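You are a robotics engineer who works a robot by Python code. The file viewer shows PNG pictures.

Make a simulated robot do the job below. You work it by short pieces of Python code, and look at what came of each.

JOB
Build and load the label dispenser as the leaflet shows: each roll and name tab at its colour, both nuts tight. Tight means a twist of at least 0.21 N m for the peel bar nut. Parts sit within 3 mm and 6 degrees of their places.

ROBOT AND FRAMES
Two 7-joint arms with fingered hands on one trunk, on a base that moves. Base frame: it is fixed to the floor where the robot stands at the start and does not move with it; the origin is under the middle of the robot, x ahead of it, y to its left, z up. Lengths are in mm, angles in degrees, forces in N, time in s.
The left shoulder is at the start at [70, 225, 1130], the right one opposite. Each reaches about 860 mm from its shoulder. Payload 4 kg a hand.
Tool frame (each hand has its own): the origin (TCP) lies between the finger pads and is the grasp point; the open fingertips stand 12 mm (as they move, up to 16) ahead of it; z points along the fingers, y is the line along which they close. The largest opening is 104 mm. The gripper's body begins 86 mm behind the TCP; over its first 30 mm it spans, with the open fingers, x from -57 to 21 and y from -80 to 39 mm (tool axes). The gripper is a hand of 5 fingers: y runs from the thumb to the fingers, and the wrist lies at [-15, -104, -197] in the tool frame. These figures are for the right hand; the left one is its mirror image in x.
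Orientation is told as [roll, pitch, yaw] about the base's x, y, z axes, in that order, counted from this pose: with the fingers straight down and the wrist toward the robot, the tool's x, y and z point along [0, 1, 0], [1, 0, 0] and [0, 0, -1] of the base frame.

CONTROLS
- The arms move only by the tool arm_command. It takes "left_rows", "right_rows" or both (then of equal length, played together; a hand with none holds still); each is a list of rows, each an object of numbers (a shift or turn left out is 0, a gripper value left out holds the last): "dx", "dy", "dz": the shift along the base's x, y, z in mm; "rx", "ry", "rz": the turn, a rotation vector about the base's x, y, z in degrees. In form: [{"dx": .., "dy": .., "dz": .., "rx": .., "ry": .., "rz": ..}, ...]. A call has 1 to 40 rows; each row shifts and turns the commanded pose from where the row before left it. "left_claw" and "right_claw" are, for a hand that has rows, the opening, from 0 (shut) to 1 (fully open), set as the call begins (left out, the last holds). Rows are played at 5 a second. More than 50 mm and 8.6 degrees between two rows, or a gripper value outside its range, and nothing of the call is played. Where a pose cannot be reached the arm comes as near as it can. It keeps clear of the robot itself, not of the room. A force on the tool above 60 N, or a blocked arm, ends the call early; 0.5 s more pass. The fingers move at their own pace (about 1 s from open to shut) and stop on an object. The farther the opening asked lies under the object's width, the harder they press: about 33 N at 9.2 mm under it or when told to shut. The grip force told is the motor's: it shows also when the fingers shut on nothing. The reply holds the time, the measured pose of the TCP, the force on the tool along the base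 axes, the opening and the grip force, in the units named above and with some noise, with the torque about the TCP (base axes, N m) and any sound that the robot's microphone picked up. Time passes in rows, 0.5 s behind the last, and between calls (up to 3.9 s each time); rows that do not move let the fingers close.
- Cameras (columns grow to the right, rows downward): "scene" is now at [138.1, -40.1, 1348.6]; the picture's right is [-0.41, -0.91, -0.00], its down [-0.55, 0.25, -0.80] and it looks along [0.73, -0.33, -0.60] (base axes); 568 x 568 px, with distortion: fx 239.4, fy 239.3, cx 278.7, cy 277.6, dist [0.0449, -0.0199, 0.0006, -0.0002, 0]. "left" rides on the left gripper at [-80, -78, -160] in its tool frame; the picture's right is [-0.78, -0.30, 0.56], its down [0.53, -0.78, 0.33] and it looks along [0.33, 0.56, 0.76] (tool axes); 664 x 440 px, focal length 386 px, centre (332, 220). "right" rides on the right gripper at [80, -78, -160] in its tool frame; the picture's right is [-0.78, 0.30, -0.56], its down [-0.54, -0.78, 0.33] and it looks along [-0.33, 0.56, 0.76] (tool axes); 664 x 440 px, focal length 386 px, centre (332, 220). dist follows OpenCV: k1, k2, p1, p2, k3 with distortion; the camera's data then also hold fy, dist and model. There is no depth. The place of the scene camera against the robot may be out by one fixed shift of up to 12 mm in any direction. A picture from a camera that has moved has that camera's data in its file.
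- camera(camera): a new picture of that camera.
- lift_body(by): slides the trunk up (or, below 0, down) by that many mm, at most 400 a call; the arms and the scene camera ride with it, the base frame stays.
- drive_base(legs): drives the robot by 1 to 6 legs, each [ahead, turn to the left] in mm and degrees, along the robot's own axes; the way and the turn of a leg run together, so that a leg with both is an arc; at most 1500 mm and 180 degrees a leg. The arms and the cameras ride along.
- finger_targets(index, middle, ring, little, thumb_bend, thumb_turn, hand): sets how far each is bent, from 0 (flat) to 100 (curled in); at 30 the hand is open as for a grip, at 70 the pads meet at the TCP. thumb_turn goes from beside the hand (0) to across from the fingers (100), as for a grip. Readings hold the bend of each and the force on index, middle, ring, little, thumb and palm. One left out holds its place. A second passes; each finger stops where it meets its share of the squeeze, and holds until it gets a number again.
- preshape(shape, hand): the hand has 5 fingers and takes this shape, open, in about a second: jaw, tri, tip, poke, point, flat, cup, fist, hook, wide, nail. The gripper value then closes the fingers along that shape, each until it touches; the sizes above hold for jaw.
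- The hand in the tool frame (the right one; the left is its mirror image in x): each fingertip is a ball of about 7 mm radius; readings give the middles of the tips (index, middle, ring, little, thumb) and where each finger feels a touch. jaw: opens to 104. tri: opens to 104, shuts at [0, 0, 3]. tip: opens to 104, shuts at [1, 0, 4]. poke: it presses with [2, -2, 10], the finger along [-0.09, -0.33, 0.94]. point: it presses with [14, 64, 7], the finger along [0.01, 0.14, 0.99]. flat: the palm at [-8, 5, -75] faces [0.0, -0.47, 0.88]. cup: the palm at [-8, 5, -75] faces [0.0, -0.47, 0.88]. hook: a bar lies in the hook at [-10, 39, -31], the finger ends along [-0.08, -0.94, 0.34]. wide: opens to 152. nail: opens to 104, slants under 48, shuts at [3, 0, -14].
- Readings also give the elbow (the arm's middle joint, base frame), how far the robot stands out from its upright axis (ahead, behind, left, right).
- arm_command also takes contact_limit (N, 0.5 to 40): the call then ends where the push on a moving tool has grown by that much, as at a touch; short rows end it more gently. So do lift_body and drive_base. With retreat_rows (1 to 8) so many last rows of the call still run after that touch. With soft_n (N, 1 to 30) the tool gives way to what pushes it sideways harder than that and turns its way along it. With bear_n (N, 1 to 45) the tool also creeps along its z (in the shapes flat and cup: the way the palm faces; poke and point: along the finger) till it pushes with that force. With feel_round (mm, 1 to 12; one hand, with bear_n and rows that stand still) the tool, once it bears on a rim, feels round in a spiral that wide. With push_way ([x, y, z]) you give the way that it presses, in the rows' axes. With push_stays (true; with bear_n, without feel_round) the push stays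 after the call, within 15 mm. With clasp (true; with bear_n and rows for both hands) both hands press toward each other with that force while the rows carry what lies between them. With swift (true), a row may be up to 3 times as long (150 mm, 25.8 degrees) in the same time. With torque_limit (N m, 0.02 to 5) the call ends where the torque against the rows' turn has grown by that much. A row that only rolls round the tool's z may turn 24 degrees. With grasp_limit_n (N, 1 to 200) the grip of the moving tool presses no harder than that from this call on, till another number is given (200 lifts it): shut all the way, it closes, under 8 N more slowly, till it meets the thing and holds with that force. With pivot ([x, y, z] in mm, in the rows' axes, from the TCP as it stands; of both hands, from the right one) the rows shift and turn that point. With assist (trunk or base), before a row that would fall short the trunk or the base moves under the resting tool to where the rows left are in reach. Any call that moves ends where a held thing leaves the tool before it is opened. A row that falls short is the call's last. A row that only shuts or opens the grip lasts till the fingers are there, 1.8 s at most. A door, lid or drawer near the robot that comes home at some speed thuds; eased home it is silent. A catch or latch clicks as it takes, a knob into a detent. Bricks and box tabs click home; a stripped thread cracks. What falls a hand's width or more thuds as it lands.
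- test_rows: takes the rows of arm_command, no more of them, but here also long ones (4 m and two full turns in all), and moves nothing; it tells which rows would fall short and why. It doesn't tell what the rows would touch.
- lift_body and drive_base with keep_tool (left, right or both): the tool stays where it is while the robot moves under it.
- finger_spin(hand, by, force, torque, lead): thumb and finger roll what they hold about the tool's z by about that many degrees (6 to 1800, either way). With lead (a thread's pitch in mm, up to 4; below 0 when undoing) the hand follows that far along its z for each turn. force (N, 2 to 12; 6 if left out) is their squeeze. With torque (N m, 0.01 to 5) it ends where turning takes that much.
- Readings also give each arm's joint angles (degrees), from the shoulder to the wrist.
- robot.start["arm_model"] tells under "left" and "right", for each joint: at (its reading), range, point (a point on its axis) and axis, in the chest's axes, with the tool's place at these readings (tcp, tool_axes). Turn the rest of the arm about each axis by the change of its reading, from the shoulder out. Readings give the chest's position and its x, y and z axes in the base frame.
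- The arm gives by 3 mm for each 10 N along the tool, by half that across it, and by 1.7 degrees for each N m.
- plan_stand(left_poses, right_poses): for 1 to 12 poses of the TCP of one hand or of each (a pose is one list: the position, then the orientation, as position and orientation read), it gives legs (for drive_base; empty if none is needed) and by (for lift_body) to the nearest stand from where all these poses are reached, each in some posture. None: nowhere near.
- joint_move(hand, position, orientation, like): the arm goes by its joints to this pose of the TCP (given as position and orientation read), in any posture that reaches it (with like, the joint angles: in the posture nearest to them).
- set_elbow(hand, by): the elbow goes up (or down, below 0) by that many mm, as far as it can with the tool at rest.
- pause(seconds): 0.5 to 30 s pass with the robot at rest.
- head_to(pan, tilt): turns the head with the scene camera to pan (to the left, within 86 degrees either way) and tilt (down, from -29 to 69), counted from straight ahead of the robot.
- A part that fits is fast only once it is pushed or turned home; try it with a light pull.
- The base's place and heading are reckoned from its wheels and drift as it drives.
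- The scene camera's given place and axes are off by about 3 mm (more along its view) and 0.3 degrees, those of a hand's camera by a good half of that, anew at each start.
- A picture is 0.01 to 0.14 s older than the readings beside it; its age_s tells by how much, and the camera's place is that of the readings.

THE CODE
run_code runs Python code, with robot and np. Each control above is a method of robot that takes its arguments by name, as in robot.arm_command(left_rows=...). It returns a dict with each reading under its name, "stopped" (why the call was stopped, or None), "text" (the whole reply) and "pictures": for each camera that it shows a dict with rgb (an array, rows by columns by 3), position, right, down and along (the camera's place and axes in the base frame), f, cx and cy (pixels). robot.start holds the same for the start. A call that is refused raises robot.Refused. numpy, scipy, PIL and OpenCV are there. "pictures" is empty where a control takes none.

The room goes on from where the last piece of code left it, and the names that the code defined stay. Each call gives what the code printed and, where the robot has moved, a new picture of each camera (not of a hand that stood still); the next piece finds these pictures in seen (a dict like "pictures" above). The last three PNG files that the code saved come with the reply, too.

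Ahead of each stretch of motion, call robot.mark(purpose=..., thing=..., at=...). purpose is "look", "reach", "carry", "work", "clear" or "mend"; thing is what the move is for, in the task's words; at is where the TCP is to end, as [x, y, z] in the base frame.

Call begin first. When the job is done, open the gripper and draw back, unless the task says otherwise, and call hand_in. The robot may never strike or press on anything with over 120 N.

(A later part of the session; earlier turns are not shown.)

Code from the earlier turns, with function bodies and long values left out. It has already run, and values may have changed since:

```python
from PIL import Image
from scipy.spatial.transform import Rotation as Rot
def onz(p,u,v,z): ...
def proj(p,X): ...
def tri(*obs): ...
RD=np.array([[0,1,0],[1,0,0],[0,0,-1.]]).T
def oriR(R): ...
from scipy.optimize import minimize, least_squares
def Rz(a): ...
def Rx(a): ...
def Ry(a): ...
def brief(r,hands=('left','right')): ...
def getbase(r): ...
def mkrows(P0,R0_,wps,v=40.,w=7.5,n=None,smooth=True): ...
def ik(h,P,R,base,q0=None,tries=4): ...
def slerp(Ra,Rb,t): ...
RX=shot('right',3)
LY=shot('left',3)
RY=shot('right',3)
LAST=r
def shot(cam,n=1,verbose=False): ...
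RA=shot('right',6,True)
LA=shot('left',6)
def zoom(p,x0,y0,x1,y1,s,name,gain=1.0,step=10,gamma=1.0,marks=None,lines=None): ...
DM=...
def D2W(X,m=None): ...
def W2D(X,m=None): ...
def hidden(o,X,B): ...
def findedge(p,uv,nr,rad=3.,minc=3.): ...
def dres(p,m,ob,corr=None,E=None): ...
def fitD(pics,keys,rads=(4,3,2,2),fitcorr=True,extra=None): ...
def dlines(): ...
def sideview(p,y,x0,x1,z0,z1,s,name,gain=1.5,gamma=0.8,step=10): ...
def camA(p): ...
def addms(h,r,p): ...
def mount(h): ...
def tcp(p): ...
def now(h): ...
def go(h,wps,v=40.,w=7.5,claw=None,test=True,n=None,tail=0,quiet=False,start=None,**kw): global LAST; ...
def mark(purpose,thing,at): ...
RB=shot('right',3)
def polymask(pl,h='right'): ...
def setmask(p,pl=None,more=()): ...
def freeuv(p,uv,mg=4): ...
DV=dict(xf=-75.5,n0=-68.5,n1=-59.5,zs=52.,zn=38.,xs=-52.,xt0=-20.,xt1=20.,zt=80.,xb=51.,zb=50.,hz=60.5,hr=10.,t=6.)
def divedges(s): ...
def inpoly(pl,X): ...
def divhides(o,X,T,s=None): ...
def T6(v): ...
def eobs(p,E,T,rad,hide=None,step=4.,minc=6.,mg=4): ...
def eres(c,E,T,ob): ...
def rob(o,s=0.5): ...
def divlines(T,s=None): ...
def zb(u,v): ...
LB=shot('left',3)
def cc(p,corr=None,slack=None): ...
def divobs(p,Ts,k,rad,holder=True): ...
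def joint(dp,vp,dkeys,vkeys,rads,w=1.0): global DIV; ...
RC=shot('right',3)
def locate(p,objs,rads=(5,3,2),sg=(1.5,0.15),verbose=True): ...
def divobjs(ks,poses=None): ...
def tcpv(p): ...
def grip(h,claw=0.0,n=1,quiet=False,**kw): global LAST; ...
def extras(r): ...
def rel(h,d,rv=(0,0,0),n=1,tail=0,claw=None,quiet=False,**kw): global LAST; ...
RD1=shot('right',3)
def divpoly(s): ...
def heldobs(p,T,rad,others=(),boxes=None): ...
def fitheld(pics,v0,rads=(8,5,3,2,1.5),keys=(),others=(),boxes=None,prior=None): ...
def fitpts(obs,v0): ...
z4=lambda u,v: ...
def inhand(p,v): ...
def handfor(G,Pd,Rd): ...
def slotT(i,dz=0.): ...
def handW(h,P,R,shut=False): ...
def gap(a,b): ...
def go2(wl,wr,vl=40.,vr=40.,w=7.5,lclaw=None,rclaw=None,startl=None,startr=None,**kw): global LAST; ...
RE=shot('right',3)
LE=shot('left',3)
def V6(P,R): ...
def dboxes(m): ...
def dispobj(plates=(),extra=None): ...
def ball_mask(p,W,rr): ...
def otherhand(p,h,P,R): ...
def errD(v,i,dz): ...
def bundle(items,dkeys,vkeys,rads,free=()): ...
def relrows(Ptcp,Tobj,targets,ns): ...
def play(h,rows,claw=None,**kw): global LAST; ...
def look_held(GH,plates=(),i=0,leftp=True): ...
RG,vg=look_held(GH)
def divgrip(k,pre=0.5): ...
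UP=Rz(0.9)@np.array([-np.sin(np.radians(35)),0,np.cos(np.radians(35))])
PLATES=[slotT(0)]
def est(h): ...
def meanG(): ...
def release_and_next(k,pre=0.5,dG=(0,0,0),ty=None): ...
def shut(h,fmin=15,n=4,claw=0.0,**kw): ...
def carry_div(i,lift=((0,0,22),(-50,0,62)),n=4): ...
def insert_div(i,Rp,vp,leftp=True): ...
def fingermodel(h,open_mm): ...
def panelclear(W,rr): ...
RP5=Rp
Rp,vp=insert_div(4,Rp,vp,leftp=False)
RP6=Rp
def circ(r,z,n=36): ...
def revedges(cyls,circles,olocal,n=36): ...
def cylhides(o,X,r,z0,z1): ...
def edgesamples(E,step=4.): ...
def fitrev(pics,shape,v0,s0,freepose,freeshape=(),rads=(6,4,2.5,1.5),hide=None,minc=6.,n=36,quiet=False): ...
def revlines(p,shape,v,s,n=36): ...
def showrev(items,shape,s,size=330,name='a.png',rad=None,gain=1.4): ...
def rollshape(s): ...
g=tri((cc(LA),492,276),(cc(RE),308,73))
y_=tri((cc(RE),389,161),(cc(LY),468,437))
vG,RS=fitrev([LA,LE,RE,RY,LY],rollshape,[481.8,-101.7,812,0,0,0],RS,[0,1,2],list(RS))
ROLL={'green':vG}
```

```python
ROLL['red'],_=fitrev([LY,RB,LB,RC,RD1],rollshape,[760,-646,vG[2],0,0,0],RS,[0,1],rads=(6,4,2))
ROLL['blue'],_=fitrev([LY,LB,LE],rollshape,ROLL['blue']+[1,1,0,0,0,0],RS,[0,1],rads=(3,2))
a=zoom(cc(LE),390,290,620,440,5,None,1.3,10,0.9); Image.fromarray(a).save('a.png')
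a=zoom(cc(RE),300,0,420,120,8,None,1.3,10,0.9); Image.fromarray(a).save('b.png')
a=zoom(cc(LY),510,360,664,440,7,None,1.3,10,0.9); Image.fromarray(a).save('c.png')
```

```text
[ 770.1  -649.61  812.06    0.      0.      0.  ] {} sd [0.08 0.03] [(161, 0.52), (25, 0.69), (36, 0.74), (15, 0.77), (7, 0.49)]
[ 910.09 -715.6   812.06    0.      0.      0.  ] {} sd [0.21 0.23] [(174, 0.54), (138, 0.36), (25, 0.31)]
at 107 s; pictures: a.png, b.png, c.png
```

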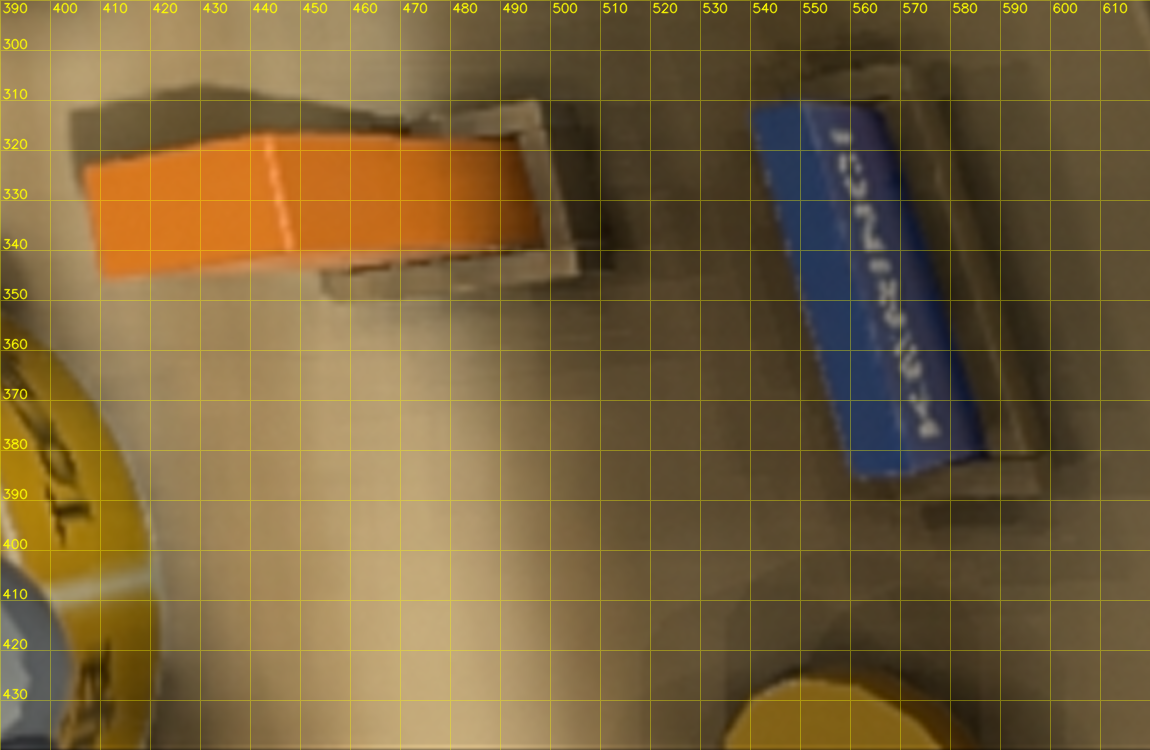

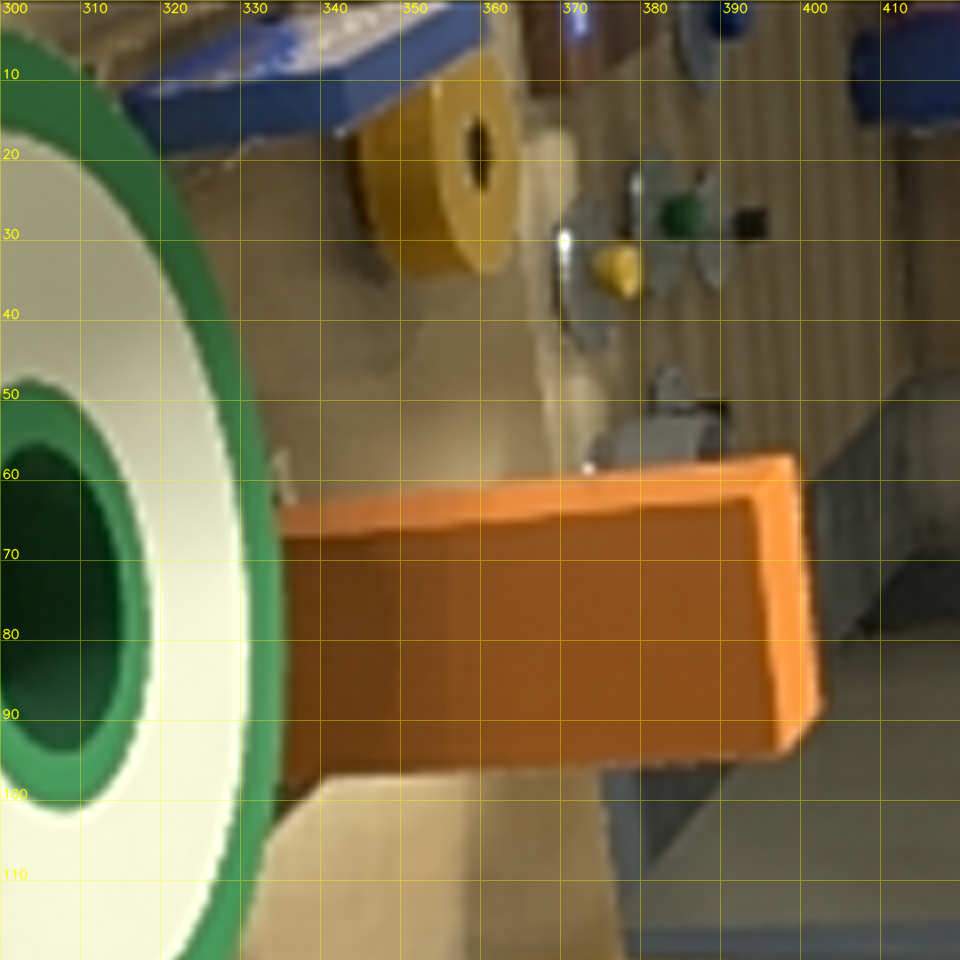

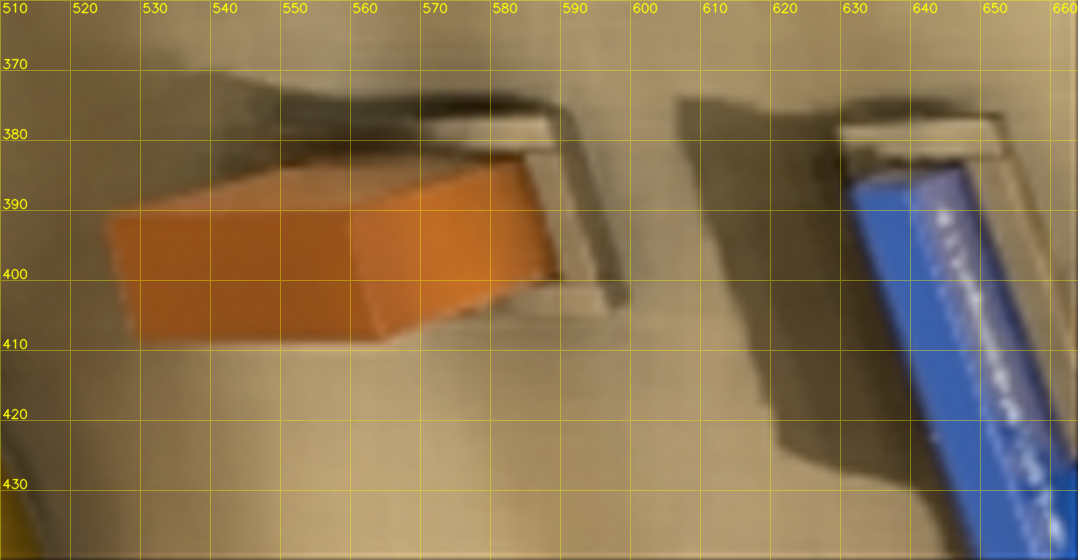

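```python
cLE,cRE,cLY,cLA,cRY,cRA=[cc(p) for p in (LE,RE,LY,LA,RY,RA)]
print('stop FR',tri((cLE,443.3,316.3),(cRE,394,62),(cLY,560,390)))
print('stop FL',tri((cLE,448.3,340.3),(cRE,399.3,57),(cLY,564.7,408.7)))
print('stop BR',tri((cLE,406.7,323.2),(cRE,397.7,94.2),(cLY,524.8,390.3)))
print('stop BL',tri((cLE,410.6,346),(cRE,402.8,88.5),(cLY,529.3,408.7)))
print('tab FR',tri((cLE,550.8,310.3),(cRE,342.7,9.7),(cLY,640.3,386)),'BR',tri((cLE,540.3,311.5),(cRE,344,16),(cLY,631.3,386.3)))
print('nutA',tri((cRE,360,19),(cLE,560,449)), onz(cRE,360,19,806))
print('nutB',tri((cLA,405,242),(cRE,277,201.5),(cLE,396,184.7)))
print('postL top',tri((cLA,422,125),(cRE,264.5,163.7),(cLE,410.5,65)))
print('postR top',tri((cRA,55.3,282.5),(cc(RP5),225,226),(cc(RP6),287,246)))
```

```text
stop FR (array([499.88, -23.19, 867.45]), [0.2, 0.1, 0.3])
stop FL (array([499.68,  -9.62, 867.78]), [0.2, 0.2, 0.1])
stop BR (array([527.21, -23.04, 867.59]), [0.3, 0.1, 0.3])
stop BL (array([526.92,  -9.07, 867.9 ]), [0.4, 0.3, 0.3])
tab FR (array([454.73, -21.05, 827.62]), [0.7, 1.1, 0.5]) BR (array([460.12, -21.11, 828.06]), [0.5, 0.4, 0.2])
nutA (array([475.49,  54.39, 809.96]), [0.3, 0.3]) [477.18  64.01 806.  ]
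nutB (array([ 560.19, -150.57,  808.31]), [0.1, 0.2, 0.1])
postL top (array([ 493.53, -210.6 ,  860.77]), [0.3, 0.2, 0.3])
postR top (array([ 497.49, -468.32,  860.59]), [0.3, 0.4, 0.2])
at 107 s; pictures: none, as the robot has not moved
```

```python
ZT=794.
def sd_box(W,c,half,yaw=0.9):
    q=np.abs((W-np.array(c,float))@Rz(yaw))-np.array(half,float); return np.linalg.norm(np.maximum(q,0),axis=1)+np.minimum(q.max(1),0)
def sd_cyl(W,c,r,hh,axis='z'):
    d=(W-np.array(c,float))@Rz(0.9); k='xyz'.index(axis); o=[i for i in range(3) if i!=k]
    q=np.c_[np.hypot(d[:,o[0]],d[:,o[1]])-r,np.abs(d[:,k])-hh]; return np.linalg.norm(np.maximum(q,0),axis=1)+np.minimum(q.max(1),0)
def sd_plate(W,T):
    X=(W-T[0])@T[1]; pl=divpoly(DV); Q=X[:,[0,2]]; d=np.full(len(X),1e9)
    for i in range(len(pl)):
        a,b=pl[i],pl[(i+1)%len(pl)]; e=b-a; t=np.clip((Q-a)@e/(e@e),0,1); d=np.minimum(d,np.linalg.norm(Q-a-t[:,None]*e,axis=1))
    d=np.where(inpoly(pl,X),-d,d); q=np.c_[d,np.abs(X[:,1])-3]; return np.linalg.norm(np.maximum(q,0),axis=1)+np.minimum(q.max(1),0)
BAY={'yellow':78.2,'green':26.1,'red':-26.1,'blue':-78.2}
def bayP(c,dz=0.): return D2W([0,BAY[c],60.8+dz])
OBS={'table':lambda W:sd_box(W,(700,-400,ZT-20),(285,525,20)),
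 'base':lambda W:sd_box(W,D2W([-37,-8,-6]),(98,158,6)),
 'rails':lambda W:sd_box(W,D2W([0,0,10]),(34,114,11.5)),
 'postL':lambda W:sd_cyl(W,(493.5,-210.6,834),4.5,27),'postR':lambda W:sd_cyl(W,(497.5,-468.3,834),4.5,27),
 'stop':lambda W:sd_box(W,(513.4,-16.2,831),(14,7,37)),'btab':lambda W:sd_box(W,(457,-1,811),(3,20,17)),
 'nutA':lambda W:sd_cyl(W,(475.5,55,801),14,7),'nutB':lambda W:sd_cyl(W,(560.2,-150.6,801),14,7),
 'roller':lambda W:sd_cyl(W,(727,-65,808),8,118,'y'),'axle':lambda W:sd_cyl(W,(718,-340,810),13,130,'y'),
 'bar':lambda W:sd_box(W,(630,-540,806),(140,12,4)),'sp':lambda W:sd_box(W,(650,-665,810),(25,45,15)),'tabs':lambda W:sd_box(W,(530,-692,811),(55,24,17)),
 'lip':lambda W:sd_box(W,(995,-400,820),(6,520,28)),'wall':lambda W:1022-W[:,0],'holders':lambda W:sd_box(W,(885,-447,800),(70,97,6)),
 'rib':lambda W:np.minimum(sd_box(W,(860,20,870),(95,3,80)),sd_box(W,(860,-232,870),(95,3,80)))}
for i in range(5): OBS[f'pl{i}']=lambda W,i=i:sd_plate(W,slotT(i))
for c in ROLL: OBS[c]=lambda W,c=c:sd_cyl(W,ROLL[c][:3],45,18)
def putroll(c): OBS[c]=lambda W,c=c:sd_cyl(W,bayP(c),45,18,'y')
def clr(h,P,R,op,skip=(),obs=None,FMo=None):
    F=fingermodel(h,op) if FMo is None else FMo; W=F[:,:3]@R.T+P; best=(1e9,'',0)
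    for k,f in (obs or OBS).items():
        if k in skip: continue
        d=f(W)-F[:,3]; j=d.argmin()
        if d[j]<best[0]: best=(round(float(d[j]),1),k,int(j))
    return best
BASE=getbase(LAST)
def rollpick(h,c,psi,t):
    s=-1 if h=='right' else 1
    R=Rz(psi)@Rx(s*t)@RD; lean=Rz(psi)@np.array([0,-s,0.])
    return ROLL[c][:3]+lean*3+[0,0,2],R
def rollplace(h,c,t,pitch,dz=0.):
    s=-1 if h=='right' else 1
    P0,R0_=rollpick(h,c,0,t); Rr=Rz(DM['yaw'])@Ry(-pitch)@Rx(-s*90)
    return bayP(c,dz)+Rr@(P0-ROLL[c][:3]),Rr@R0_
for h,c,ps in (('right','red',(30,50,70,90)),('right','blue',(40,60,80)),('left','green',(-30,-50,-70,-90)),('left','yellow',(-10,-30,-50,-70,-90))):
    for psi in ps:
        P,R=rollpick(h,c,psi,43); q,e,m=ik(h,P,R,BASE,np.array(LAST[h+'_joint angles']),tries=1)
        print(c,psi,clr(h,P,R,104,skip=(c,'table','red') if c=='blue' else (c,'table')),'ik',round(e,1),round(m),q.round(0))
print(clr('right',*rollpick('right','red',50,43),104))
for h,c in (('right','red'),('left','green')):
    for pitch in (0,8,16,24):
        P,R=rollplace(h,c,43,pitch); q,e,m=ik(h,P,R,BASE,np.array(LAST[h+'_joint angles']),tries=1)
        print(c,pitch,clr(h,P,R,104),clr(h,P,R,90),'ik',round(e,1),round(m),q.round(0))
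```

```text
red 30 (27.3, 'sp', 27) ik 0.0 49 [ 19.  43. -29.  95.   2. -57.   2.]
red 50 (26.6, 'sp', 27) ik 0.0 49 [ 21.  57. -39.  95.  20. -36.  -8.]
red 70 (29.3, 'sp', 28) ik 0.0 55 [ 28.  65. -49.  89.  65. -18. -55.]
red 90 (30.5, 'bar', 1) ik 0.0 56 [  21.   58.  -30.   78.  107.  -40. -116.]
blue 40 (18.6, 'lip', 18) ik 0.0 50 [ 43.  38. -34.  52.  33. -31. -38.]
blue 60 (29.9, 'lip', 18) ik 0.0 42 [ 48.  43. -46.  44.  90. -27. -93.]
blue 80 (46.8, 'lip', 18) ik 1.3 6 [  62.   33.  -41.    8.  114.  -53. -145.]
green -30 (10.4, 'nutB', 0) ik 0.0 12 [  4.  39. -54. 132. -24. -78.  11.]
green -50 (15.4, 'nutB', 6) ik 0.0 10 [  1.  51. -49. 134. -12. -55.   1.]
green -70 (16.6, 'btab', 24) ik 0.0 13 [  5.  63. -50. 131.   5. -33. -13.]
green -90 (16.3, 'btab', 25) ik 0.0 19 [ 45.  73. -91. 125.  31. -10. -35.]
yellow -10 (23.5, 'stop', 33) ik 0.0 39 [ 36.  43. -62. 104.  -3. -76.  27.]
yellow -30 (13.8, 'stop', 33) ik 0.0 36 [ 35.  53. -63. 108.   2. -55.  18.]
yellow -50 (10.7, 'stop', 32) ik 0.0 37 [ 39.  62. -70. 107.  13. -31.   4.]
yellow -70 (21.8, 'stop', 30) ik 0.0 37 [  72.   65. -110.  100.   22.   -3.   -3.]
yellow -90 (21.7, 'stop', 30) ik 0.0 51 [  26.   58.  -42.   88.  109.  -42. -121.]
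(4.9, 'red', 25)
red 0 (-13.2, 'pl4', 30) (-13.2, 'pl4', 30) ik 0.0 21 [ -1.  33. -20. 123.  33. -50.  60.]
red 8 (-13.2, 'pl4', 30) (-13.2, 'pl4', 30) ik 0.0 20 [ -6.  30. -18. 124.  29. -43.  53.]
red 16 (-13.2, 'pl4', 30) (-13.2, 'pl4', 30) ik 0.0 20 [-10.  28. -17. 124.  26. -34.  47.]
red 24 (-13.2, 'pl4', 30) (-13.2, 'pl4', 30) ik 0.0 22 [-13.  26. -16. 122.  24. -25.  40.]
green 0 (-22.1, 'pl0', 32) (-22.1, 'pl0', 32) ik 0.0 33 [ 22.  25. -45. 111.  36. -49.  59.]
green 8 (-22.1, 'pl0', 32) (-22.1, 'pl0', 32) ik 0.0 32 [ 15.  23. -41. 112.  31. -44.  52.]
green 16 (-22.1, 'pl0', 32) (-22.1, 'pl0', 32) ik 0.0 32 [ 10.  21. -38. 112.  29. -37.  43.]
green 24 (-22.1, 'pl0', 32) (-22.1, 'pl0', 32) ik 0.0 33 [  6.  21. -37. 111.  28. -28.  36.]
at 107 s; pictures: none, as the robot has not moved
```

```python
for h,c in (('right','red'),('right','blue'),('left','green'),('left','yellow')):
    for t in (50,53,56):
        print(c,t,[(pitch,clr(h,*rollplace(h,c,t,pitch),104,skip=('table',))) for pitch in (0,8,16)])
for h,c,ps in (('right','red',(20,35,50,65,80,95)),('right','blue',(35,45,55,65,75)),('left','green',(-40,-55,-70,-85)),('left','yellow',(0,-15,-30,-75,-90,-105))):
    for psi in ps:
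        P,R=rollpick(h,c,psi,54); q,e,m=ik(h,P,R,BASE,np.array(LAST[h+'_joint angles']),tries=1)
        F=fingermodel(h,104); W=F[:,:3]@R.T+P
        print(c,psi,clr(h,P,R,104,skip=(c,'table','red','green') if c in('blue','yellow') else (c,'table')),'cam',W[-1].round(0),'ik',round(e,1),round(m),q.round(0))
print(np.round((W[:,2]-F[:,3]-ZT)))
```

```text
red 50 [(0, (-18.0, 'pl4', 32)), (8, (-18.0, 'pl4', 32)), (16, (-18.0, 'pl4', 32))]
red 53 [(0, (-13.4, 'pl4', 32)), (8, (-13.4, 'pl4', 32)), (16, (-13.4, 'pl4', 32))]
red 56 [(0, (-14.9, 'pl3', 27)), (8, (-14.9, 'pl3', 27)), (16, (-14.9, 'pl3', 27))]
blue 50 [(0, (-10.4, 'pl4', 4)), (8, (-10.4, 'pl4', 4)), (16, (-11.5, 'pl4', 9))]
blue 53 [(0, (-8.1, 'pl4', 4)), (8, (-8.1, 'pl4', 4)), (16, (-10.7, 'pl4', 9))]
blue 56 [(0, (-14.9, 'pl4', 27)), (8, (-14.9, 'pl4', 27)), (16, (-14.9, 'pl4', 27))]
green 50 [(0, (-23.3, 'pl0', 33)), (8, (-23.3, 'pl0', 33)), (16, (-23.3, 'pl0', 33))]
green 53 [(0, (-28.0, 'pl0', 33)), (8, (-28.0, 'pl0', 33)), (16, (-28.0, 'pl0', 33))]
green 56 [(0, (-32.9, 'pl0', 33)), (8, (-32.9, 'pl0', 33)), (16, (-21.8, 'pl0', 29))]
yellow 50 [(0, (-12.5, 'pl0', 27)), (8, (-12.5, 'pl0', 27)), (16, (-12.5, 'pl0', 27))]
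yellow 53 [(0, (-14.8, 'pl0', 27)), (8, (-14.8, 'pl0', 27)), (16, (-14.8, 'pl0', 27))]
yellow 56 [(0, (-13.2, 'pl0', 28)), (8, (-13.2, 'pl0', 28)), (16, (-13.2, 'pl0', 28))]
red 20 (14.6, 'base', 37) cam [ 616. -494.  847.] ik 0.0 48 [ 20.  34. -31.  91. -19. -67.   8.]
red 35 (11.5, 'bar', 37) cam [ 581. -540.  847.] ik 0.0 48 [ 16.  43. -31.  96. -11. -53.   2.]
red 50 (17.8, 'sp', 28) cam [ 559. -592.  847.] ik 0.0 47 [ 13.  51. -31.  97.  -1. -36.  -5.]
red 65 (1.0, 'tabs', 37) cam [ 551. -649.  847.] ik 0.0 50 [ 19.  62. -43.  94.  10. -17.  -9.]
red 80 (-6.5, 'tabs', 37) cam [ 558. -706.  847.] ik 0.0 57 [ 39.  69. -70.  87.   1.   4.   4.]
red 95 (21.5, 'tabs', 37) cam [ 580. -759.  847.] ik 0.0 67 [ 40.  68. -68.  77. -18.  26.  15.]
blue 35 (19.9, 'lip', 12) cam [ 721. -606.  847.] ik 0.0 53 [ 38.  33. -30.  55.   1. -31. -17.]
blue 45 (11.4, 'sp', 37) cam [ 705. -640.  847.] ik 0.0 54 [ 40.  40. -40.  56.  19. -22. -27.]
blue 55 (3.7, 'sp', 37) cam [ 695. -677.  847.] ik 0.0 52 [ 43.  45. -49.  54.  55. -13. -59.]
blue 65 (1.8, 'sp', 37) cam [ 691. -715.  847.] ik 0.0 46 [  41.   43.  -37.   48.   97.  -22. -114.]
blue 75 (26.3, 'sp', 37) cam [ 694. -753.  847.] ik 0.0 36 [ 53.  47. -65.  38. -32.  28.  30.]
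green -40 (13.4, 'nutB', 0) cam [ 284. -195.  847.] ik 0.0 14 [  1.  43. -57. 130. -36. -68.   8.]
green -55 (19.7, 'nutB', 6) cam [ 267. -141.  847.] ik 0.0 12 [ -5.  51. -49. 132. -29. -48.   1.]
green -70 (16.5, 'btab', 24) cam [264. -84. 847.] ik 0.0 14 [ -8.  58. -43. 130. -16. -29. -10.]
green -85 (17.5, 'btab', 25) cam [277. -28. 847.] ik 0.0 18 [  5.  68. -54. 126.  -7. -12. -14.]
yellow 0 (17.7, 'nutB', 37) cam [ 532. -166.  847.] ik 0.0 25 [ 38.  34. -66.  97. -14. -90.  29.]
yellow -15 (9.9, 'stop', 33) cam [ 483. -136.  847.] ik 0.0 37 [ 43.  45. -78. 104. -11. -78.  32.]
yellow -30 (-3.8, 'stop', 33) cam [445. -94. 847.] ik 0.0 36 [ 47.  53. -86. 108. -13. -62.  32.]
yellow -75 (7.5, 'stop', 30) cam [408.  70. 847.] ik 0.0 45 [ 48.  67. -85.  99.  63.   2. -63.]
yellow -90 (12.3, 'stop', 30) cam [425. 124. 847.] ik 0.0 36 [  70.   65. -111.   90.   13.   22.  -13.]
yellow -105 (26.1, 'stop', 5) cam [455. 173. 847.] ik 0.0 26 [  78.   60. -121.   78.    7.   41.  -10.]
[ 5. 11. 16. 20. 30. 39. 19. 25. 30. 34. 45. 55. 34. 40. 46. 50. 61. 70. 54. 60. 66. 70. 80. 88. 10. 20. 27. 32. 36. 79. 50. 94. 61. 70. 78. 93. 41. 27.]
at 107 s; pictures: none, as the robot has not moved
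```

```python
def sd_plate(W,T):
    X=(W-T[0])@T[1]; pl=divpoly(DV); Q=X[:,[0,2]]; d=np.full(len(X),1e9)
    for i in range(len(pl)):
        a,b=pl[i],pl[(i+1)%len(pl)]; e=b-a; t=np.clip((Q-a)@e/(e@e),0,1); d=np.minimum(d,np.linalg.norm(Q-a-t[:,None]*e,axis=1))
    d=np.where(inpoly(pl,Q),-d,d); q=np.c_[d,np.abs(X[:,1])-3]; return np.linalg.norm(np.maximum(q,0),axis=1)+np.minimum(q.max(1),0)
for h,c in (('right','red'),('right','blue'),('left','green')):
    for t in (44,47,50,53):
        print(c,t,[(pitch,clr(h,*rollplace(h,c,t,pitch),104,skip=('table',))) for pitch in (0,8,16,24)])
```

```text
red 44 [(0, (-3.4, 'pl4', 23)), (8, (-1.6, 'pl4', 23)), (16, (0.4, 'pl4', 22)), (24, (0.5, 'pl4', 22))]
red 47 [(0, (-0.4, 'pl4', 23)), (8, (1.8, 'pl4', 22)), (16, (2.0, 'pl4', 22)), (24, (1.6, 'pl3', 25))]
red 50 [(0, (2.5, 'pl3', 12)), (8, (3.9, 'pl4', 22)), (16, (4.0, 'pl4', 22)), (24, (2.4, 'pl3', 25))]
red 53 [(0, (2.8, 'pl3', 12)), (8, (6.0, 'pl4', 22)), (16, (6.6, 'pl4', 22)), (24, (3.4, 'pl3', 25))]
blue 44 [(0, (2.5, 'pl4', 12)), (8, (7.1, 'pl4', 12)), (16, (4.8, 'pl4', 25)), (24, (0.7, 'pl4', 25))]
blue 47 [(0, (2.4, 'pl4', 12)), (8, (7.5, 'pl4', 12)), (16, (5.8, 'pl4', 25)), (24, (1.6, 'pl4', 25))]
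blue 50 [(0, (2.5, 'pl4', 12)), (8, (8.0, 'pl4', 12)), (16, (6.7, 'pl4', 25)), (24, (2.5, 'pl4', 25))]
blue 53 [(0, (2.8, 'pl4', 12)), (8, (8.6, 'pl4', 12)), (16, (7.6, 'pl4', 25)), (24, (3.4, 'pl4', 25))]
green 44 [(0, (-3.4, 'pl0', 23)), (8, (-1.6, 'pl0', 23)), (16, (0.4, 'pl0', 22)), (24, (0.5, 'pl0', 22))]
green 47 [(0, (-0.4, 'pl0', 23)), (8, (1.8, 'pl0', 22)), (16, (2.0, 'pl0', 22)), (24, (1.6, 'pl1', 25))]
green 50 [(0, (2.5, 'pl1', 12)), (8, (3.9, 'pl0', 22)), (16, (4.0, 'pl0', 22)), (24, (2.4, 'pl1', 25))]
green 53 [(0, (2.8, 'pl1', 12)), (8, (6.0, 'pl0', 22)), (16, (6.6, 'pl0', 22)), (24, (3.4, 'pl1', 25))]
at 107 s; pictures: none, as the robot has not moved
```

```python
def pregrasp(h,c,psi,t,d=55):
    P,R=rollpick(h,c,psi,t); lean=Rz(psi)@np.array([0,1. if h=='right' else -1.,0])
    return P+d*(lean*0.5+np.array([0,0,0.87])),R
def pathclear(h,start,wps,op,skip=(),n=6,FMo=None):
    out=(1e9,); Pa,Ra=start
    for j,(Pb,Rb) in enumerate(wps):
        for t in np.linspace(0,1,n+1)[1:]:
            c=clr(h,Pa+(np.array(Pb)-Pa)*t,slerp(Ra,Rb,t),op,skip,FMo=FMo)
            if c[0]<out[0]: out=c+(j,round(t,2))
        Pa,Ra=np.array(Pb,float),Rb
    return out
P0,R0_=est('right'); P0=P0-[0,0,0.45*3.5]
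Pr,Rr=pregrasp('right','red',42,52); Pl,Rl=pregrasp('left','green',-58,52)
w1=[(P0+UP*34,R0_)]
w2=[(P0+[10,-50,55],slerp(R0_,Rr,0.15)),(Pr+[-20,10,25],Rr),(Pr,Rr)]
sl=est('left'); wl=[(Pl+[0,10,40],slerp(sl[1],Rl,0.8)),(Pl,Rl)]
print(pathclear('right',w1[0],w2,104),pathclear('left',sl,wl,104))
print(robot.test_rows(left_rows=mkrows(*sl,wl))['text'][:300]); print(robot.test_rows(right_rows=mkrows(P0,R0_,w1+w2))['text'][:300])
```

```text
(5.4, 'pl4', 0, 1, np.float64(0.17)) (24.7, 'postL', 1, 1, np.float64(1.0))
left hand would fall short: row 4, 5 (row 4: joint 4 at its end (1 is at the shoulder); short by 15.0 mm and 5.0 degrees; another posture of the arm reaches the last pose; with assist the robot looks for a place from which the rows are in reach)
left fingertips at the last pose, as now bent (base fr
every row is in reach
right fingertips at the last pose, as now bent (base frame): [[755.0, -623.0, 854.0], [760.0, -631.0, 869.0], [762.0, -639.0, 884.0], [764.0, -638.0, 903.0], [745.0, -634.0, 860.0]]
at 107 s; pictures: scene
```

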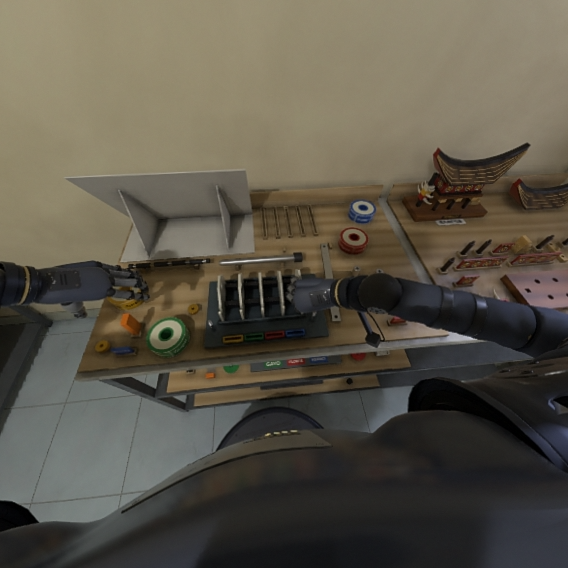

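```python
mark('clear','divider',P0+UP*34)
grip('right',0.17,quiet=True)
mark('reach','red roll',rollpick('right','red',42,52)[0])
r=go('right',w1+w2,v=[18,40,45,25],start=(P0,R0_))
r=robot.preshape(shape='tri',hand='right'); LAST=r; brief(r,['right']); print(r['right_fingertips'],r['right_bend'])
RR1=shot('right',3)
```

```text
t=111.6 stopped=None base=[111.3, -342.1, 9.4] chest=[113.5, -343.4, 1199.4]
 right: P=[749.1, -625.5, 861.6] o=[-51.6, 0.3, 42.0] F=[0.0, 0.7, 0.3] M=[-0.02, -0.03, -0.01] w=17.9 gf=0.0 ff=[0.0, 0.0, 0.0, 0.0, 0.1, 0.1] q=[13.8, 46.0, -25.7, 107.2, 1.2, -55.4, -8.6]
  true [ 750.56 -627.61  860.05] [-51.4    0.32  42.03] err [ 0.87 -0.67 -1.86]
t=112.5 stopped=None base=[111.3, -342.1, 9.4] chest=[113.3, -343.5, 1199.4]
 right: P=[749.0, -625.7, 861.9] o=[-51.6, 0.2, 42.1] F=[-0.5, -0.3, 0.1] M=[-0.02, -0.03, 0.0] w=102.5 gf=0.1 ff=[0.0, 0.0, 0.1, 0.1, 0.0, 0.0] q=[13.7, 46.0, -25.7, 107.2, 1.2, -55.3, -8.6]
[[8.8, 57.4, 2.7], [-8.5, 58.0, 4.4], [-26.1, -6.8, -52.4], [-36.3, -8.2, -57.2], [-0.3, -59.1, 2.0]] [31.0, 31.0, 93.0, 93.0, 30.0, 97.0]
at 112 s; pictures: scene, right
```

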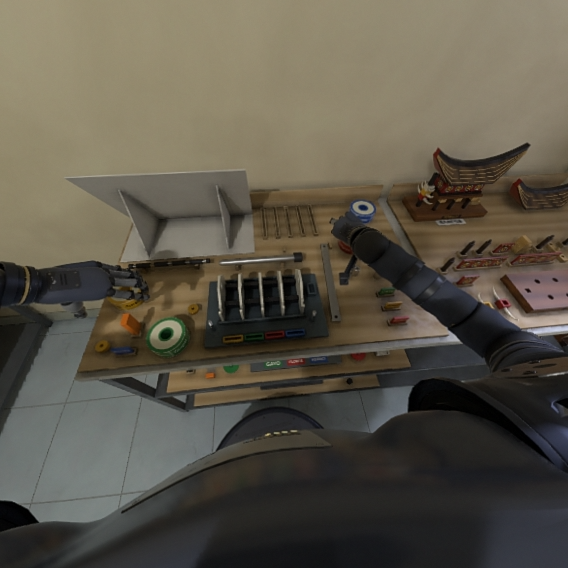

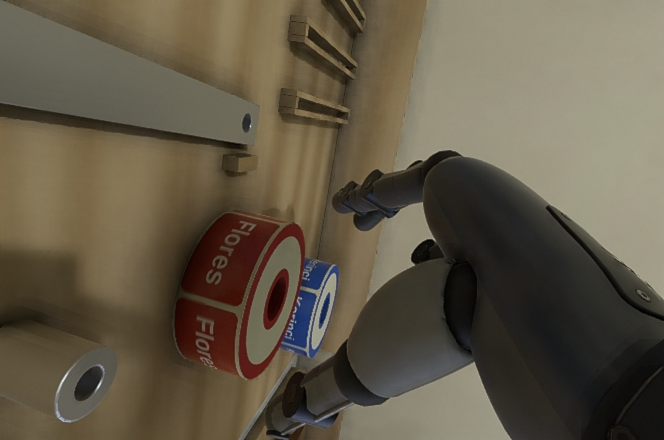

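```python
def fingermodel(h,open_mm,shape='jaw'):
    s=1 if h=='right' else -1; a=open_mm/2+7.5; f=open_mm/104
    L=[]
    for i,(x,xk,zt,zp,zk,yk) in enumerate(((6,12,4,-27,-68,32),(-11,-7,4,-26,-68,33),(-27,-25,0,-30,-70,29),(-42,-43,-13,-42,-75,23))):
        mcp=np.array([xk,yk,zk])
        if (shape=='tri' and i>=2) or (shape in('tip','nail') and i>=1):
            xx=(0,-10,-26,-37)[i]; tip=np.array([xx,-7,(0,-50,-52,-57)[i]]); pip=np.array([(xx+xk)/2,(0,12,9,7)[i],(0,-32,-35,-46)[i]]); dip=np.array([xx,-10,(0,-36,-38,-46)[i]])
        else:
            if shape!='jaw': x+=2.5
            tip=np.array([x,a,zt]); pip=np.array([(x+xk)/2,yk-1+22*f+2,zp]); dip=np.array([x,a+9-7*f,zt-11])
        L+=[(*tip,7.5),(*dip,8),(*(dip+pip)/2,8),(*pip,9),(*(pip+mcp)/2,9),(*mcp,11)]
    t0=np.array([0,-a-1,3]); t1=np.array([2,-a-9+12*f,-18]); t2=np.array([6,-25-22*f,-50])
    L+=[(*t0,8),(*t1,9),(*(t1+t2)/2,10),(*t2,13),(5,-22-10*f,-68,20),(-35,10,-90,22),(0,15,-88,22),(-38,-25,-108,20),(2,-28,-110,22),(-15,-50,-125,36),(-15,-72,-155,45),(-15,-104,-197,55),(80,-78,-160,8),(88,-92,-178,26)]
    A=np.array(L,float); A[:,0]*=s; return A
ROLL['red'],_=fitrev([RR1,LY,RB,LB,RC,RD1],rollshape,ROLL['red'],RS,[0,1,2],rads=(6,4,2))
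hr=lambda o,Xw:cylhides(o-ROLL['red'][:3],Xw-ROLL['red'][:3],46.5,-18,19)
ROLL['blue'],_=fitrev([RR1,LY,LB],rollshape,ROLL['blue'],RS,[0,1,2],rads=(5,3,2),hide=hr)
showrev([(RR1,ROLL['red']),(LY,ROLL['red']),(RR1,ROLL['blue']),(LY,ROLL['blue'])],rollshape,RS,420)
FT=fingermodel('right',104,'tri')
for t in (48,52): print([(pitch,clr('right',*rollplace('right','red',t,pitch),104,skip=('table',),FMo=FT)) for pitch in (0,8,16,24)])
print(clr('right',*rollpick('right','red',42,52),104,FMo=FT))
```

```text
[ 771.24 -649.41  810.06    0.      0.      0.  ] {} sd [0.08 0.03 0.04] [(170, 0.16), (169, 0.54), (26, 0.54), (40, 0.26), (15, 0.48), (9, 1.19)]
[ 914.65 -720.28  809.15    0.      0.      0.  ] {} sd [0.29 0.21 0.09] [(158, 0.27), (172, 0.53), (137, 0.47)]
[(0, (-6.8, 'pl4', 22)), (8, (-5.4, 'pl4', 22)), (16, (-4.1, 'pl4', 22)), (24, (-3.1, 'pl4', 22))]
[(0, (-2.0, 'pl4', 22)), (8, (-0.4, 'pl4', 22)), (16, (0.9, 'pl4', 22)), (24, (1.5, 'pl4', 18))]
(1.4, 'table', 0)
at 112 s; pictures: a.png
```

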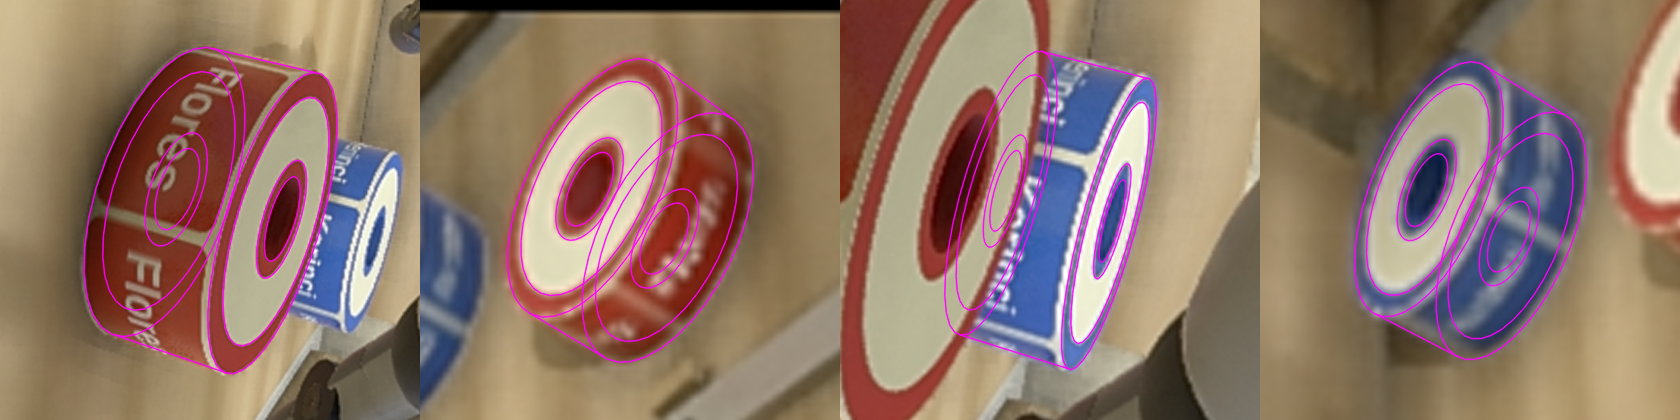

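```python
def rollpick(h,c,psi,t):
    s=-1 if h=='right' else 1
    R=Rz(psi)@Rx(s*t)@RD; lean=Rz(psi)@np.array([0,-s,0.])
    return ROLL[c][:3]+lean*5+[0,0,3.5],R
print([(pitch,clr('right',*rollplace('right','red',56,pitch),104,skip=('table',),FMo=FT)) for pitch in (0,8,16,24)])
Pg,Rg=rollpick('right','red',48,56); st=tcp(RR1)
print(clr('right',Pg+[0,0,2],Rg,104,skip=('table','red'),FMo=FT),pathclear('right',st,[(Pg+[-5,4,18],Rg),(Pg,Rg)],104,skip=('table',),FMo=FT))
mark('reach','red roll',Pg)
r=go('right',[(Pg+[-5,4,18],Rg),(Pg,Rg)],v=[16,9],start=st,tail=1)
RR2=shot('right',3)
vv,_=fitrev([RR2],rollshape,ROLL['red'],RS,[0,1,2],rads=(6,4,2))
P,R=tcp(RR2); print('roll in tool',R.T@(vv[:3]-P),'planned',Rg.T@(ROLL['red'][:3]-Pg))
```

```text
[(0, (3.9, 'pl4', 21)), (8, (4.1, 'pl4', 21)), (16, (4.1, 'pl4', 21)), (24, (3.7, 'pl3', 25))]
(16.9, 'sp', 28) (6.3, 'red', 25, 1, np.float64(1.0))
t=114.2 stopped=None base=[111.3, -342.1, 9.4] chest=[113.3, -343.5, 1199.4]
 right: P=[766.4, -647.2, 814.7] o=[-56.2, -0.1, 47.8] F=[0.1, 0.3, 0.0] M=[-0.01, 0.02, 0.03] w=103.0 gf=0.0 ff=[0.0, 0.0, 0.1, 0.0, 0.0, 0.0] q=[10.6, 45.8, -26.5, 97.4, -5.0, -38.7, -8.7]
  true [ 766.64 -646.18  814.37] [-56.28  -0.14  48.05] err [-0.88 -0.11  0.81]
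[ 768.34 -648.46  811.47    0.      0.      0.  ] {} sd [0.28 0.13 0.05] [(111, 0.58)]
roll in tool [ 0.86 -0.57  3.93] planned [ 0.11 -0.    6.1 ]
at 114 s; pictures: scene, right
```

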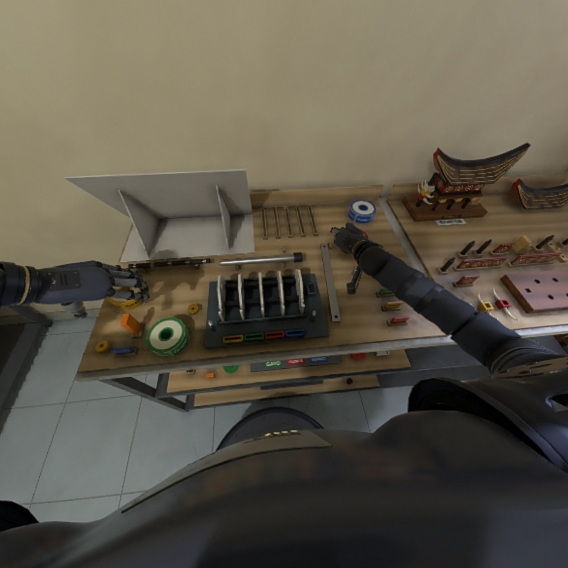

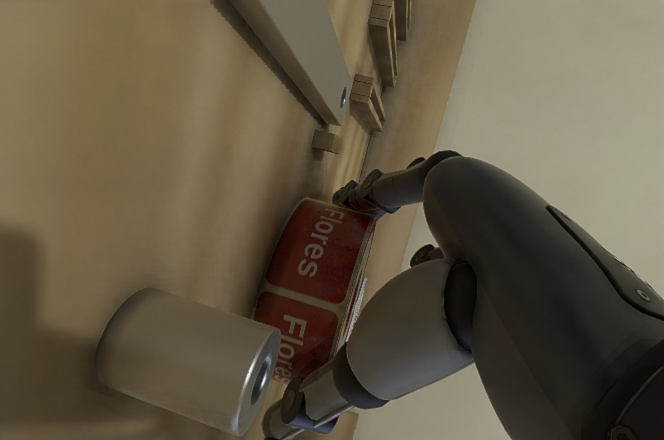

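```python
r=shut('right',12,4,grasp_limit_n=20)
mark('carry','red roll',rollplace('right','red',56,14)[0])
r=rel('right',[0,0,35],n=3,tail=2)
RR3=shot('right',3)
zoom(cc(RR3),220,170,420,420,4.4,'a.png',2.0,0,0.7,lines=revlines(RR3,rollshape,vv+[0,0,35,0,0,0],RS))
```

```text
t=115.7 stopped=None base=[111.3, -342.1, 9.4] chest=[113.2, -343.5, 1199.4]
 right: P=[766.1, -647.4, 814.8] o=[-56.2, 0.0, 47.8] F=[-0.1, 0.0, 0.4] M=[-0.03, 0.04, 0.02] w=90.7 gf=20.4 ff=[6.6, 10.5, 0.0, 0.1, 17.3, 0.0] q=[10.6, 45.8, -26.5, 97.5, -4.9, -38.8, -8.7]
  tips [[8.6, 49.6, 4.9], [-9.1, 48.6, 3.9], [-23.6, -6.9, -60.0], [-36.0, -8.3, -66.2], [-0.2, -49.7, 3.8]]
   left_mean force : [-0.01, -0.1, 0.15]
   right_mean force : [0.18, 0.15, 0.07]
   right_touch : [[7.8, 44.3, -0.1], [-7.2, 45.2, 4.0], None, None, [0.3, -43.9, 2.0]]
t=116.9 stopped=None base=[111.3, -342.1, 9.4] chest=[113.6, -343.7, 1199.4]
 right: P=[766.4, -645.2, 850.3] o=[-56.2, -0.1, 47.8] F=[-0.5, 0.1, -1.2] M=[0.0, -0.01, -0.02] w=90.6 gf=19.9 ff=[6.6, 10.6, 0.0, 0.1, 17.2, 0.1] q=[12.3, 49.1, -26.4, 102.4, -0.1, -43.2, -10.2]
   left_mean force : [-0.27, 0.29, -0.21]
   right_mean force : [-0.19, -0.06, -1.58]
   right_touch : [[8.2, 43.6, 0.2], [-8.1, 45.8, 3.3], None, None, [1.2, -44.1, 1.8]]
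at 117 s; pictures: scene, right, a.png
```

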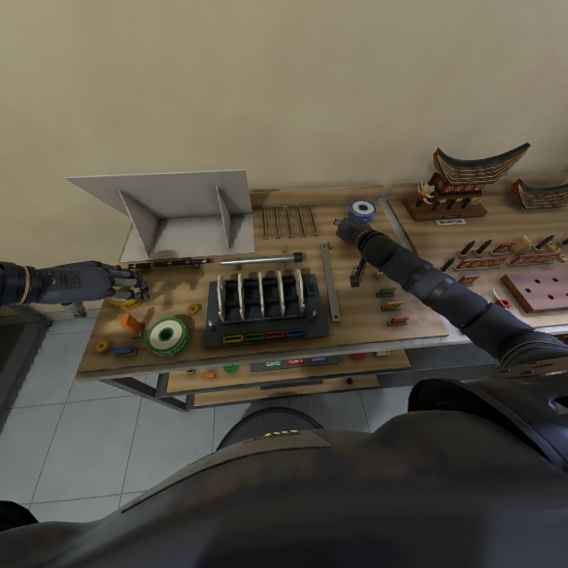

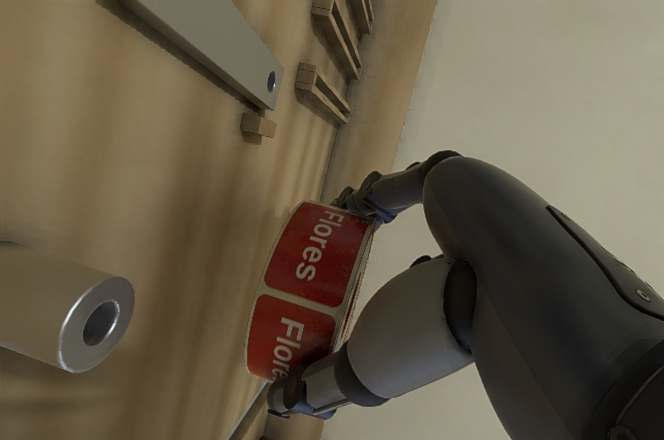

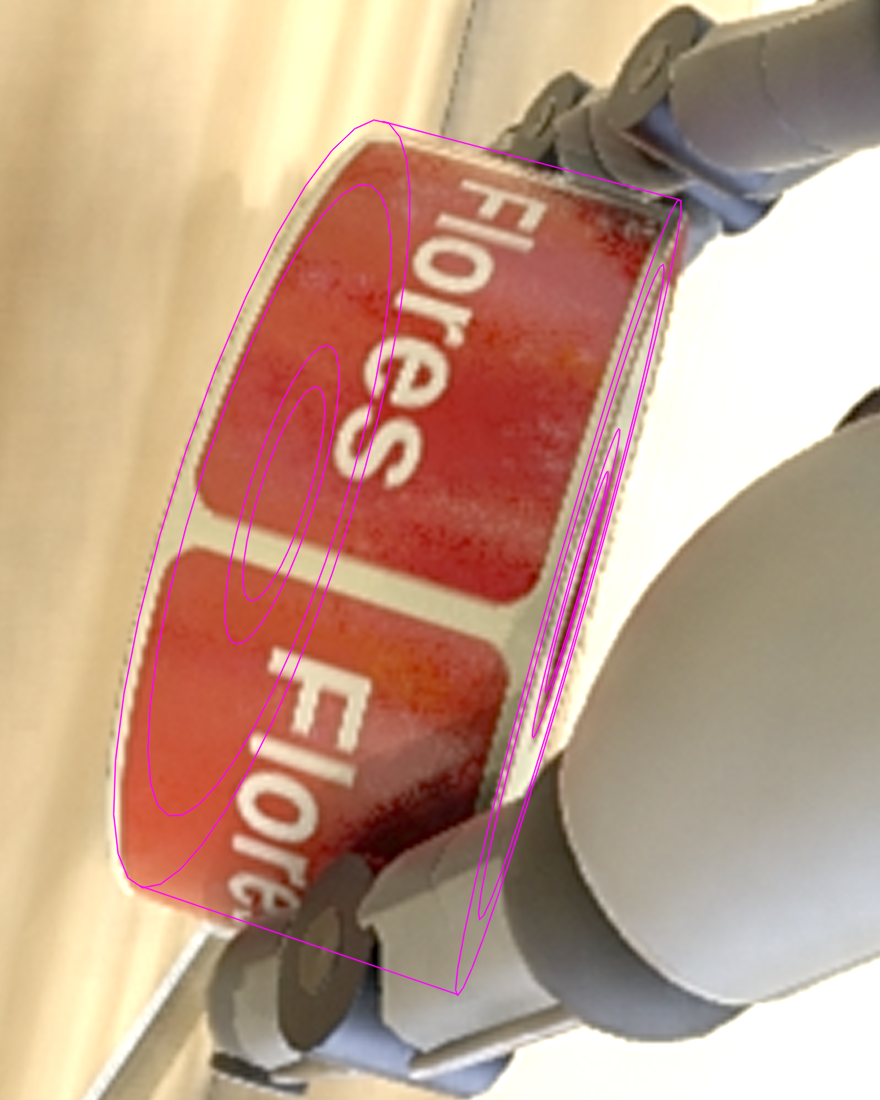

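```python
def rollinhand(p,v):
    P,R=tcp(p); return R.T@(v[:3]-P),R.T@T6(v)[1][:,2]
def rolltarget(h,c,GR,pitch,dz):
    """hand pose that puts the roll's axis along the axle, at its bay"""
    s=-1 if h=='right' else 1
    t=np.degrees(np.arctan2(abs(GR[1][0]),-GR[1][2])); R=Rz(DM['yaw'])@Ry(-pitch)@Rx(-s*(90-t))@RD
    a=R@GR[1]; want=Rz(DM['yaw'])@np.array([0,s*1.,0]); ax=np.cross(a,want)
    R=Rot.from_rotvec(ax).as_matrix()@R
    return bayP(c,dz)-R@GR[0],R
TRI=[(333,200),(345,184),(372,170),(425,165),(430,152),(445,150),(480,158),(555,203),(664,283),(664,440),(520,440),(472,352),(430,385),(380,408),(330,422),(272,418),(266,388),(283,378),(300,366),(346,341),(355,308),(385,275),(440,252),(425,225),(380,226),(372,216)]
setmask(RR3,TRI)
v3,_=fitrev([RR3],rollshape,vv+[0,0,35,0,0,0],RS,[0,1,2,3,4],rads=(3,2,1.5))
GR=rollinhand(RR3,v3); print(GR)
GR=(0.5*(GR[0]+np.array([0.5,0,5.])),GR[1])
Ph,Rh=rolltarget('right','red',GR,14,72); print(Ph,oriR(Rh))
P0,R0_=est('right')
wps=[(P0+[-40,50,70],slerp(R0_,Rh,0.3)),(Ph+[30,-90,14],slerp(R0_,Rh,0.8)),(Ph,Rh)]
print(pathclear('right',(P0,R0_),wps,90,skip=('red',),FMo=FT))
r=go('right',wps,v=35,w=7,start=(P0,R0_),tail=1)
def look_roll(h,c,GR,name='a.png'):
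    p=shot(h,3); setmask(p,TRI); P,R=tcp(p); a=R@GR[1]; x=np.cross([0,0,1.],a); x/=np.linalg.norm(x)
    v=V6(P+R@GR[0],np.array([x,np.cross(a,x),a]).T); T=T6(v)
    def hr(o,Xw):
        hh=cylhides((o-T[0])@T[1],(Xw-T[0])@T[1],47,-20,20)
        for c2 in PLACED:
            Rb=Rz(DM['yaw'])@Rx(90); hh|=cylhides((o-bayP(c2))@Rb,(Xw-bayP(c2))@Rb,47,-22,22)
        return hh
    E,TD,hd=dispobj(PLATES); Ev=divedges(DV)
    def hp(o,Xw,X):
        hh=hr(o,Xw)|hidden(W2D(o),W2D(Xw),dboxes(DM)[0])
        for T2 in PLATES: hh|=divhides(o,Xw,T2)
        return hh
    locate(p,[(E,TD,lambda o,Xw,X:hd(o,Xw,X)|hr(o,Xw))]+[(Ev,T2,hp) for T2 in PLATES],rads=(6,4,2,1.5))
    P,R=tcpv(p); v[:3]=P+R@GR[0]
    def hpl(o,Xw):
        hh=np.zeros(len(Xw),bool)
        for T2 in PLATES: hh|=divhides(o,Xw,T2)
        return hh
    v,_=fitrev([p],rollshape,v,RS,[0,1,2,3,5],rads=(5,3,2,1.5),hide=hpl)
    ax=Rz(-DM['yaw'])@T6(v)[1][:,2]
    print('roll off its seat',W2D(v[:3])-[0,BAY[c],60.8],'axis tilt (x,z) deg',np.degrees(ax[[0,2]]/ax[1]))
    x0=140 if h=='right' else 204
    zoom(cc(p),x0,120,x0+320,440,3.2,name,1.5,0,0.7,lines=revlines(p,rollshape,v,RS)+sum([divlines(T2) for T2 in PLATES],[]))
    return p,v
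PLACED=[]
Rp,vr=look_roll('right','red',GR)
```

```text
[ 767.81 -649.24  846.99    0.3     0.96    0.  ] {} sd [0.25 0.12 0.04 0.12 0.11] [(121, 0.5)]
(array([ 1.58, -0.95,  5.14]), array([-0.84,  0.01, -0.54]))
[ 587.65 -367.92  943.36] [ 32.92 -14.     0.24]
(41.8, 'pl4', 24, 2, np.float64(0.17))
t=120.5 stopped=None base=[111.3, -342.1, 9.4] chest=[113.6, -343.8, 1199.4]
 right: P=[588.9, -368.7, 943.6] o=[33.1, -14.1, 0.5] F=[0.6, -0.3, -2.1] M=[-0.01, -0.01, -0.01] w=89.4 gf=20.1 ff=[6.2, 10.0, 0.0, 0.1, 16.3, 0.1] q=[1.0, 17.2, -15.8, 136.6, 13.8, -71.4, 45.3]
  true [ 589.38 -369.75  942.26] [ 32.96 -14.04   0.38] err [ 1.72 -1.83 -1.1 ]
   right_touch [[7.7, 42.8, 1.2], [-9.1, 43.9, 3.2], None, None, [0.8, -46.1, 2.9]]
right n 516 med 0.3 slack [-1.67 -0.81 -1.39  0.13 -0.13  0.02]
[ 589.4  -364.25  937.52   88.29    0.     -0.01] {} sd [0.21 0.05 0.23 0.11 0.1 ] [(106, 0.34)]
roll off its seat [ 1.33  0.02 69.85] axis tilt (x,z) deg [ 0.92 -1.71]
at 120 s; pictures: scene, right, a.png
```

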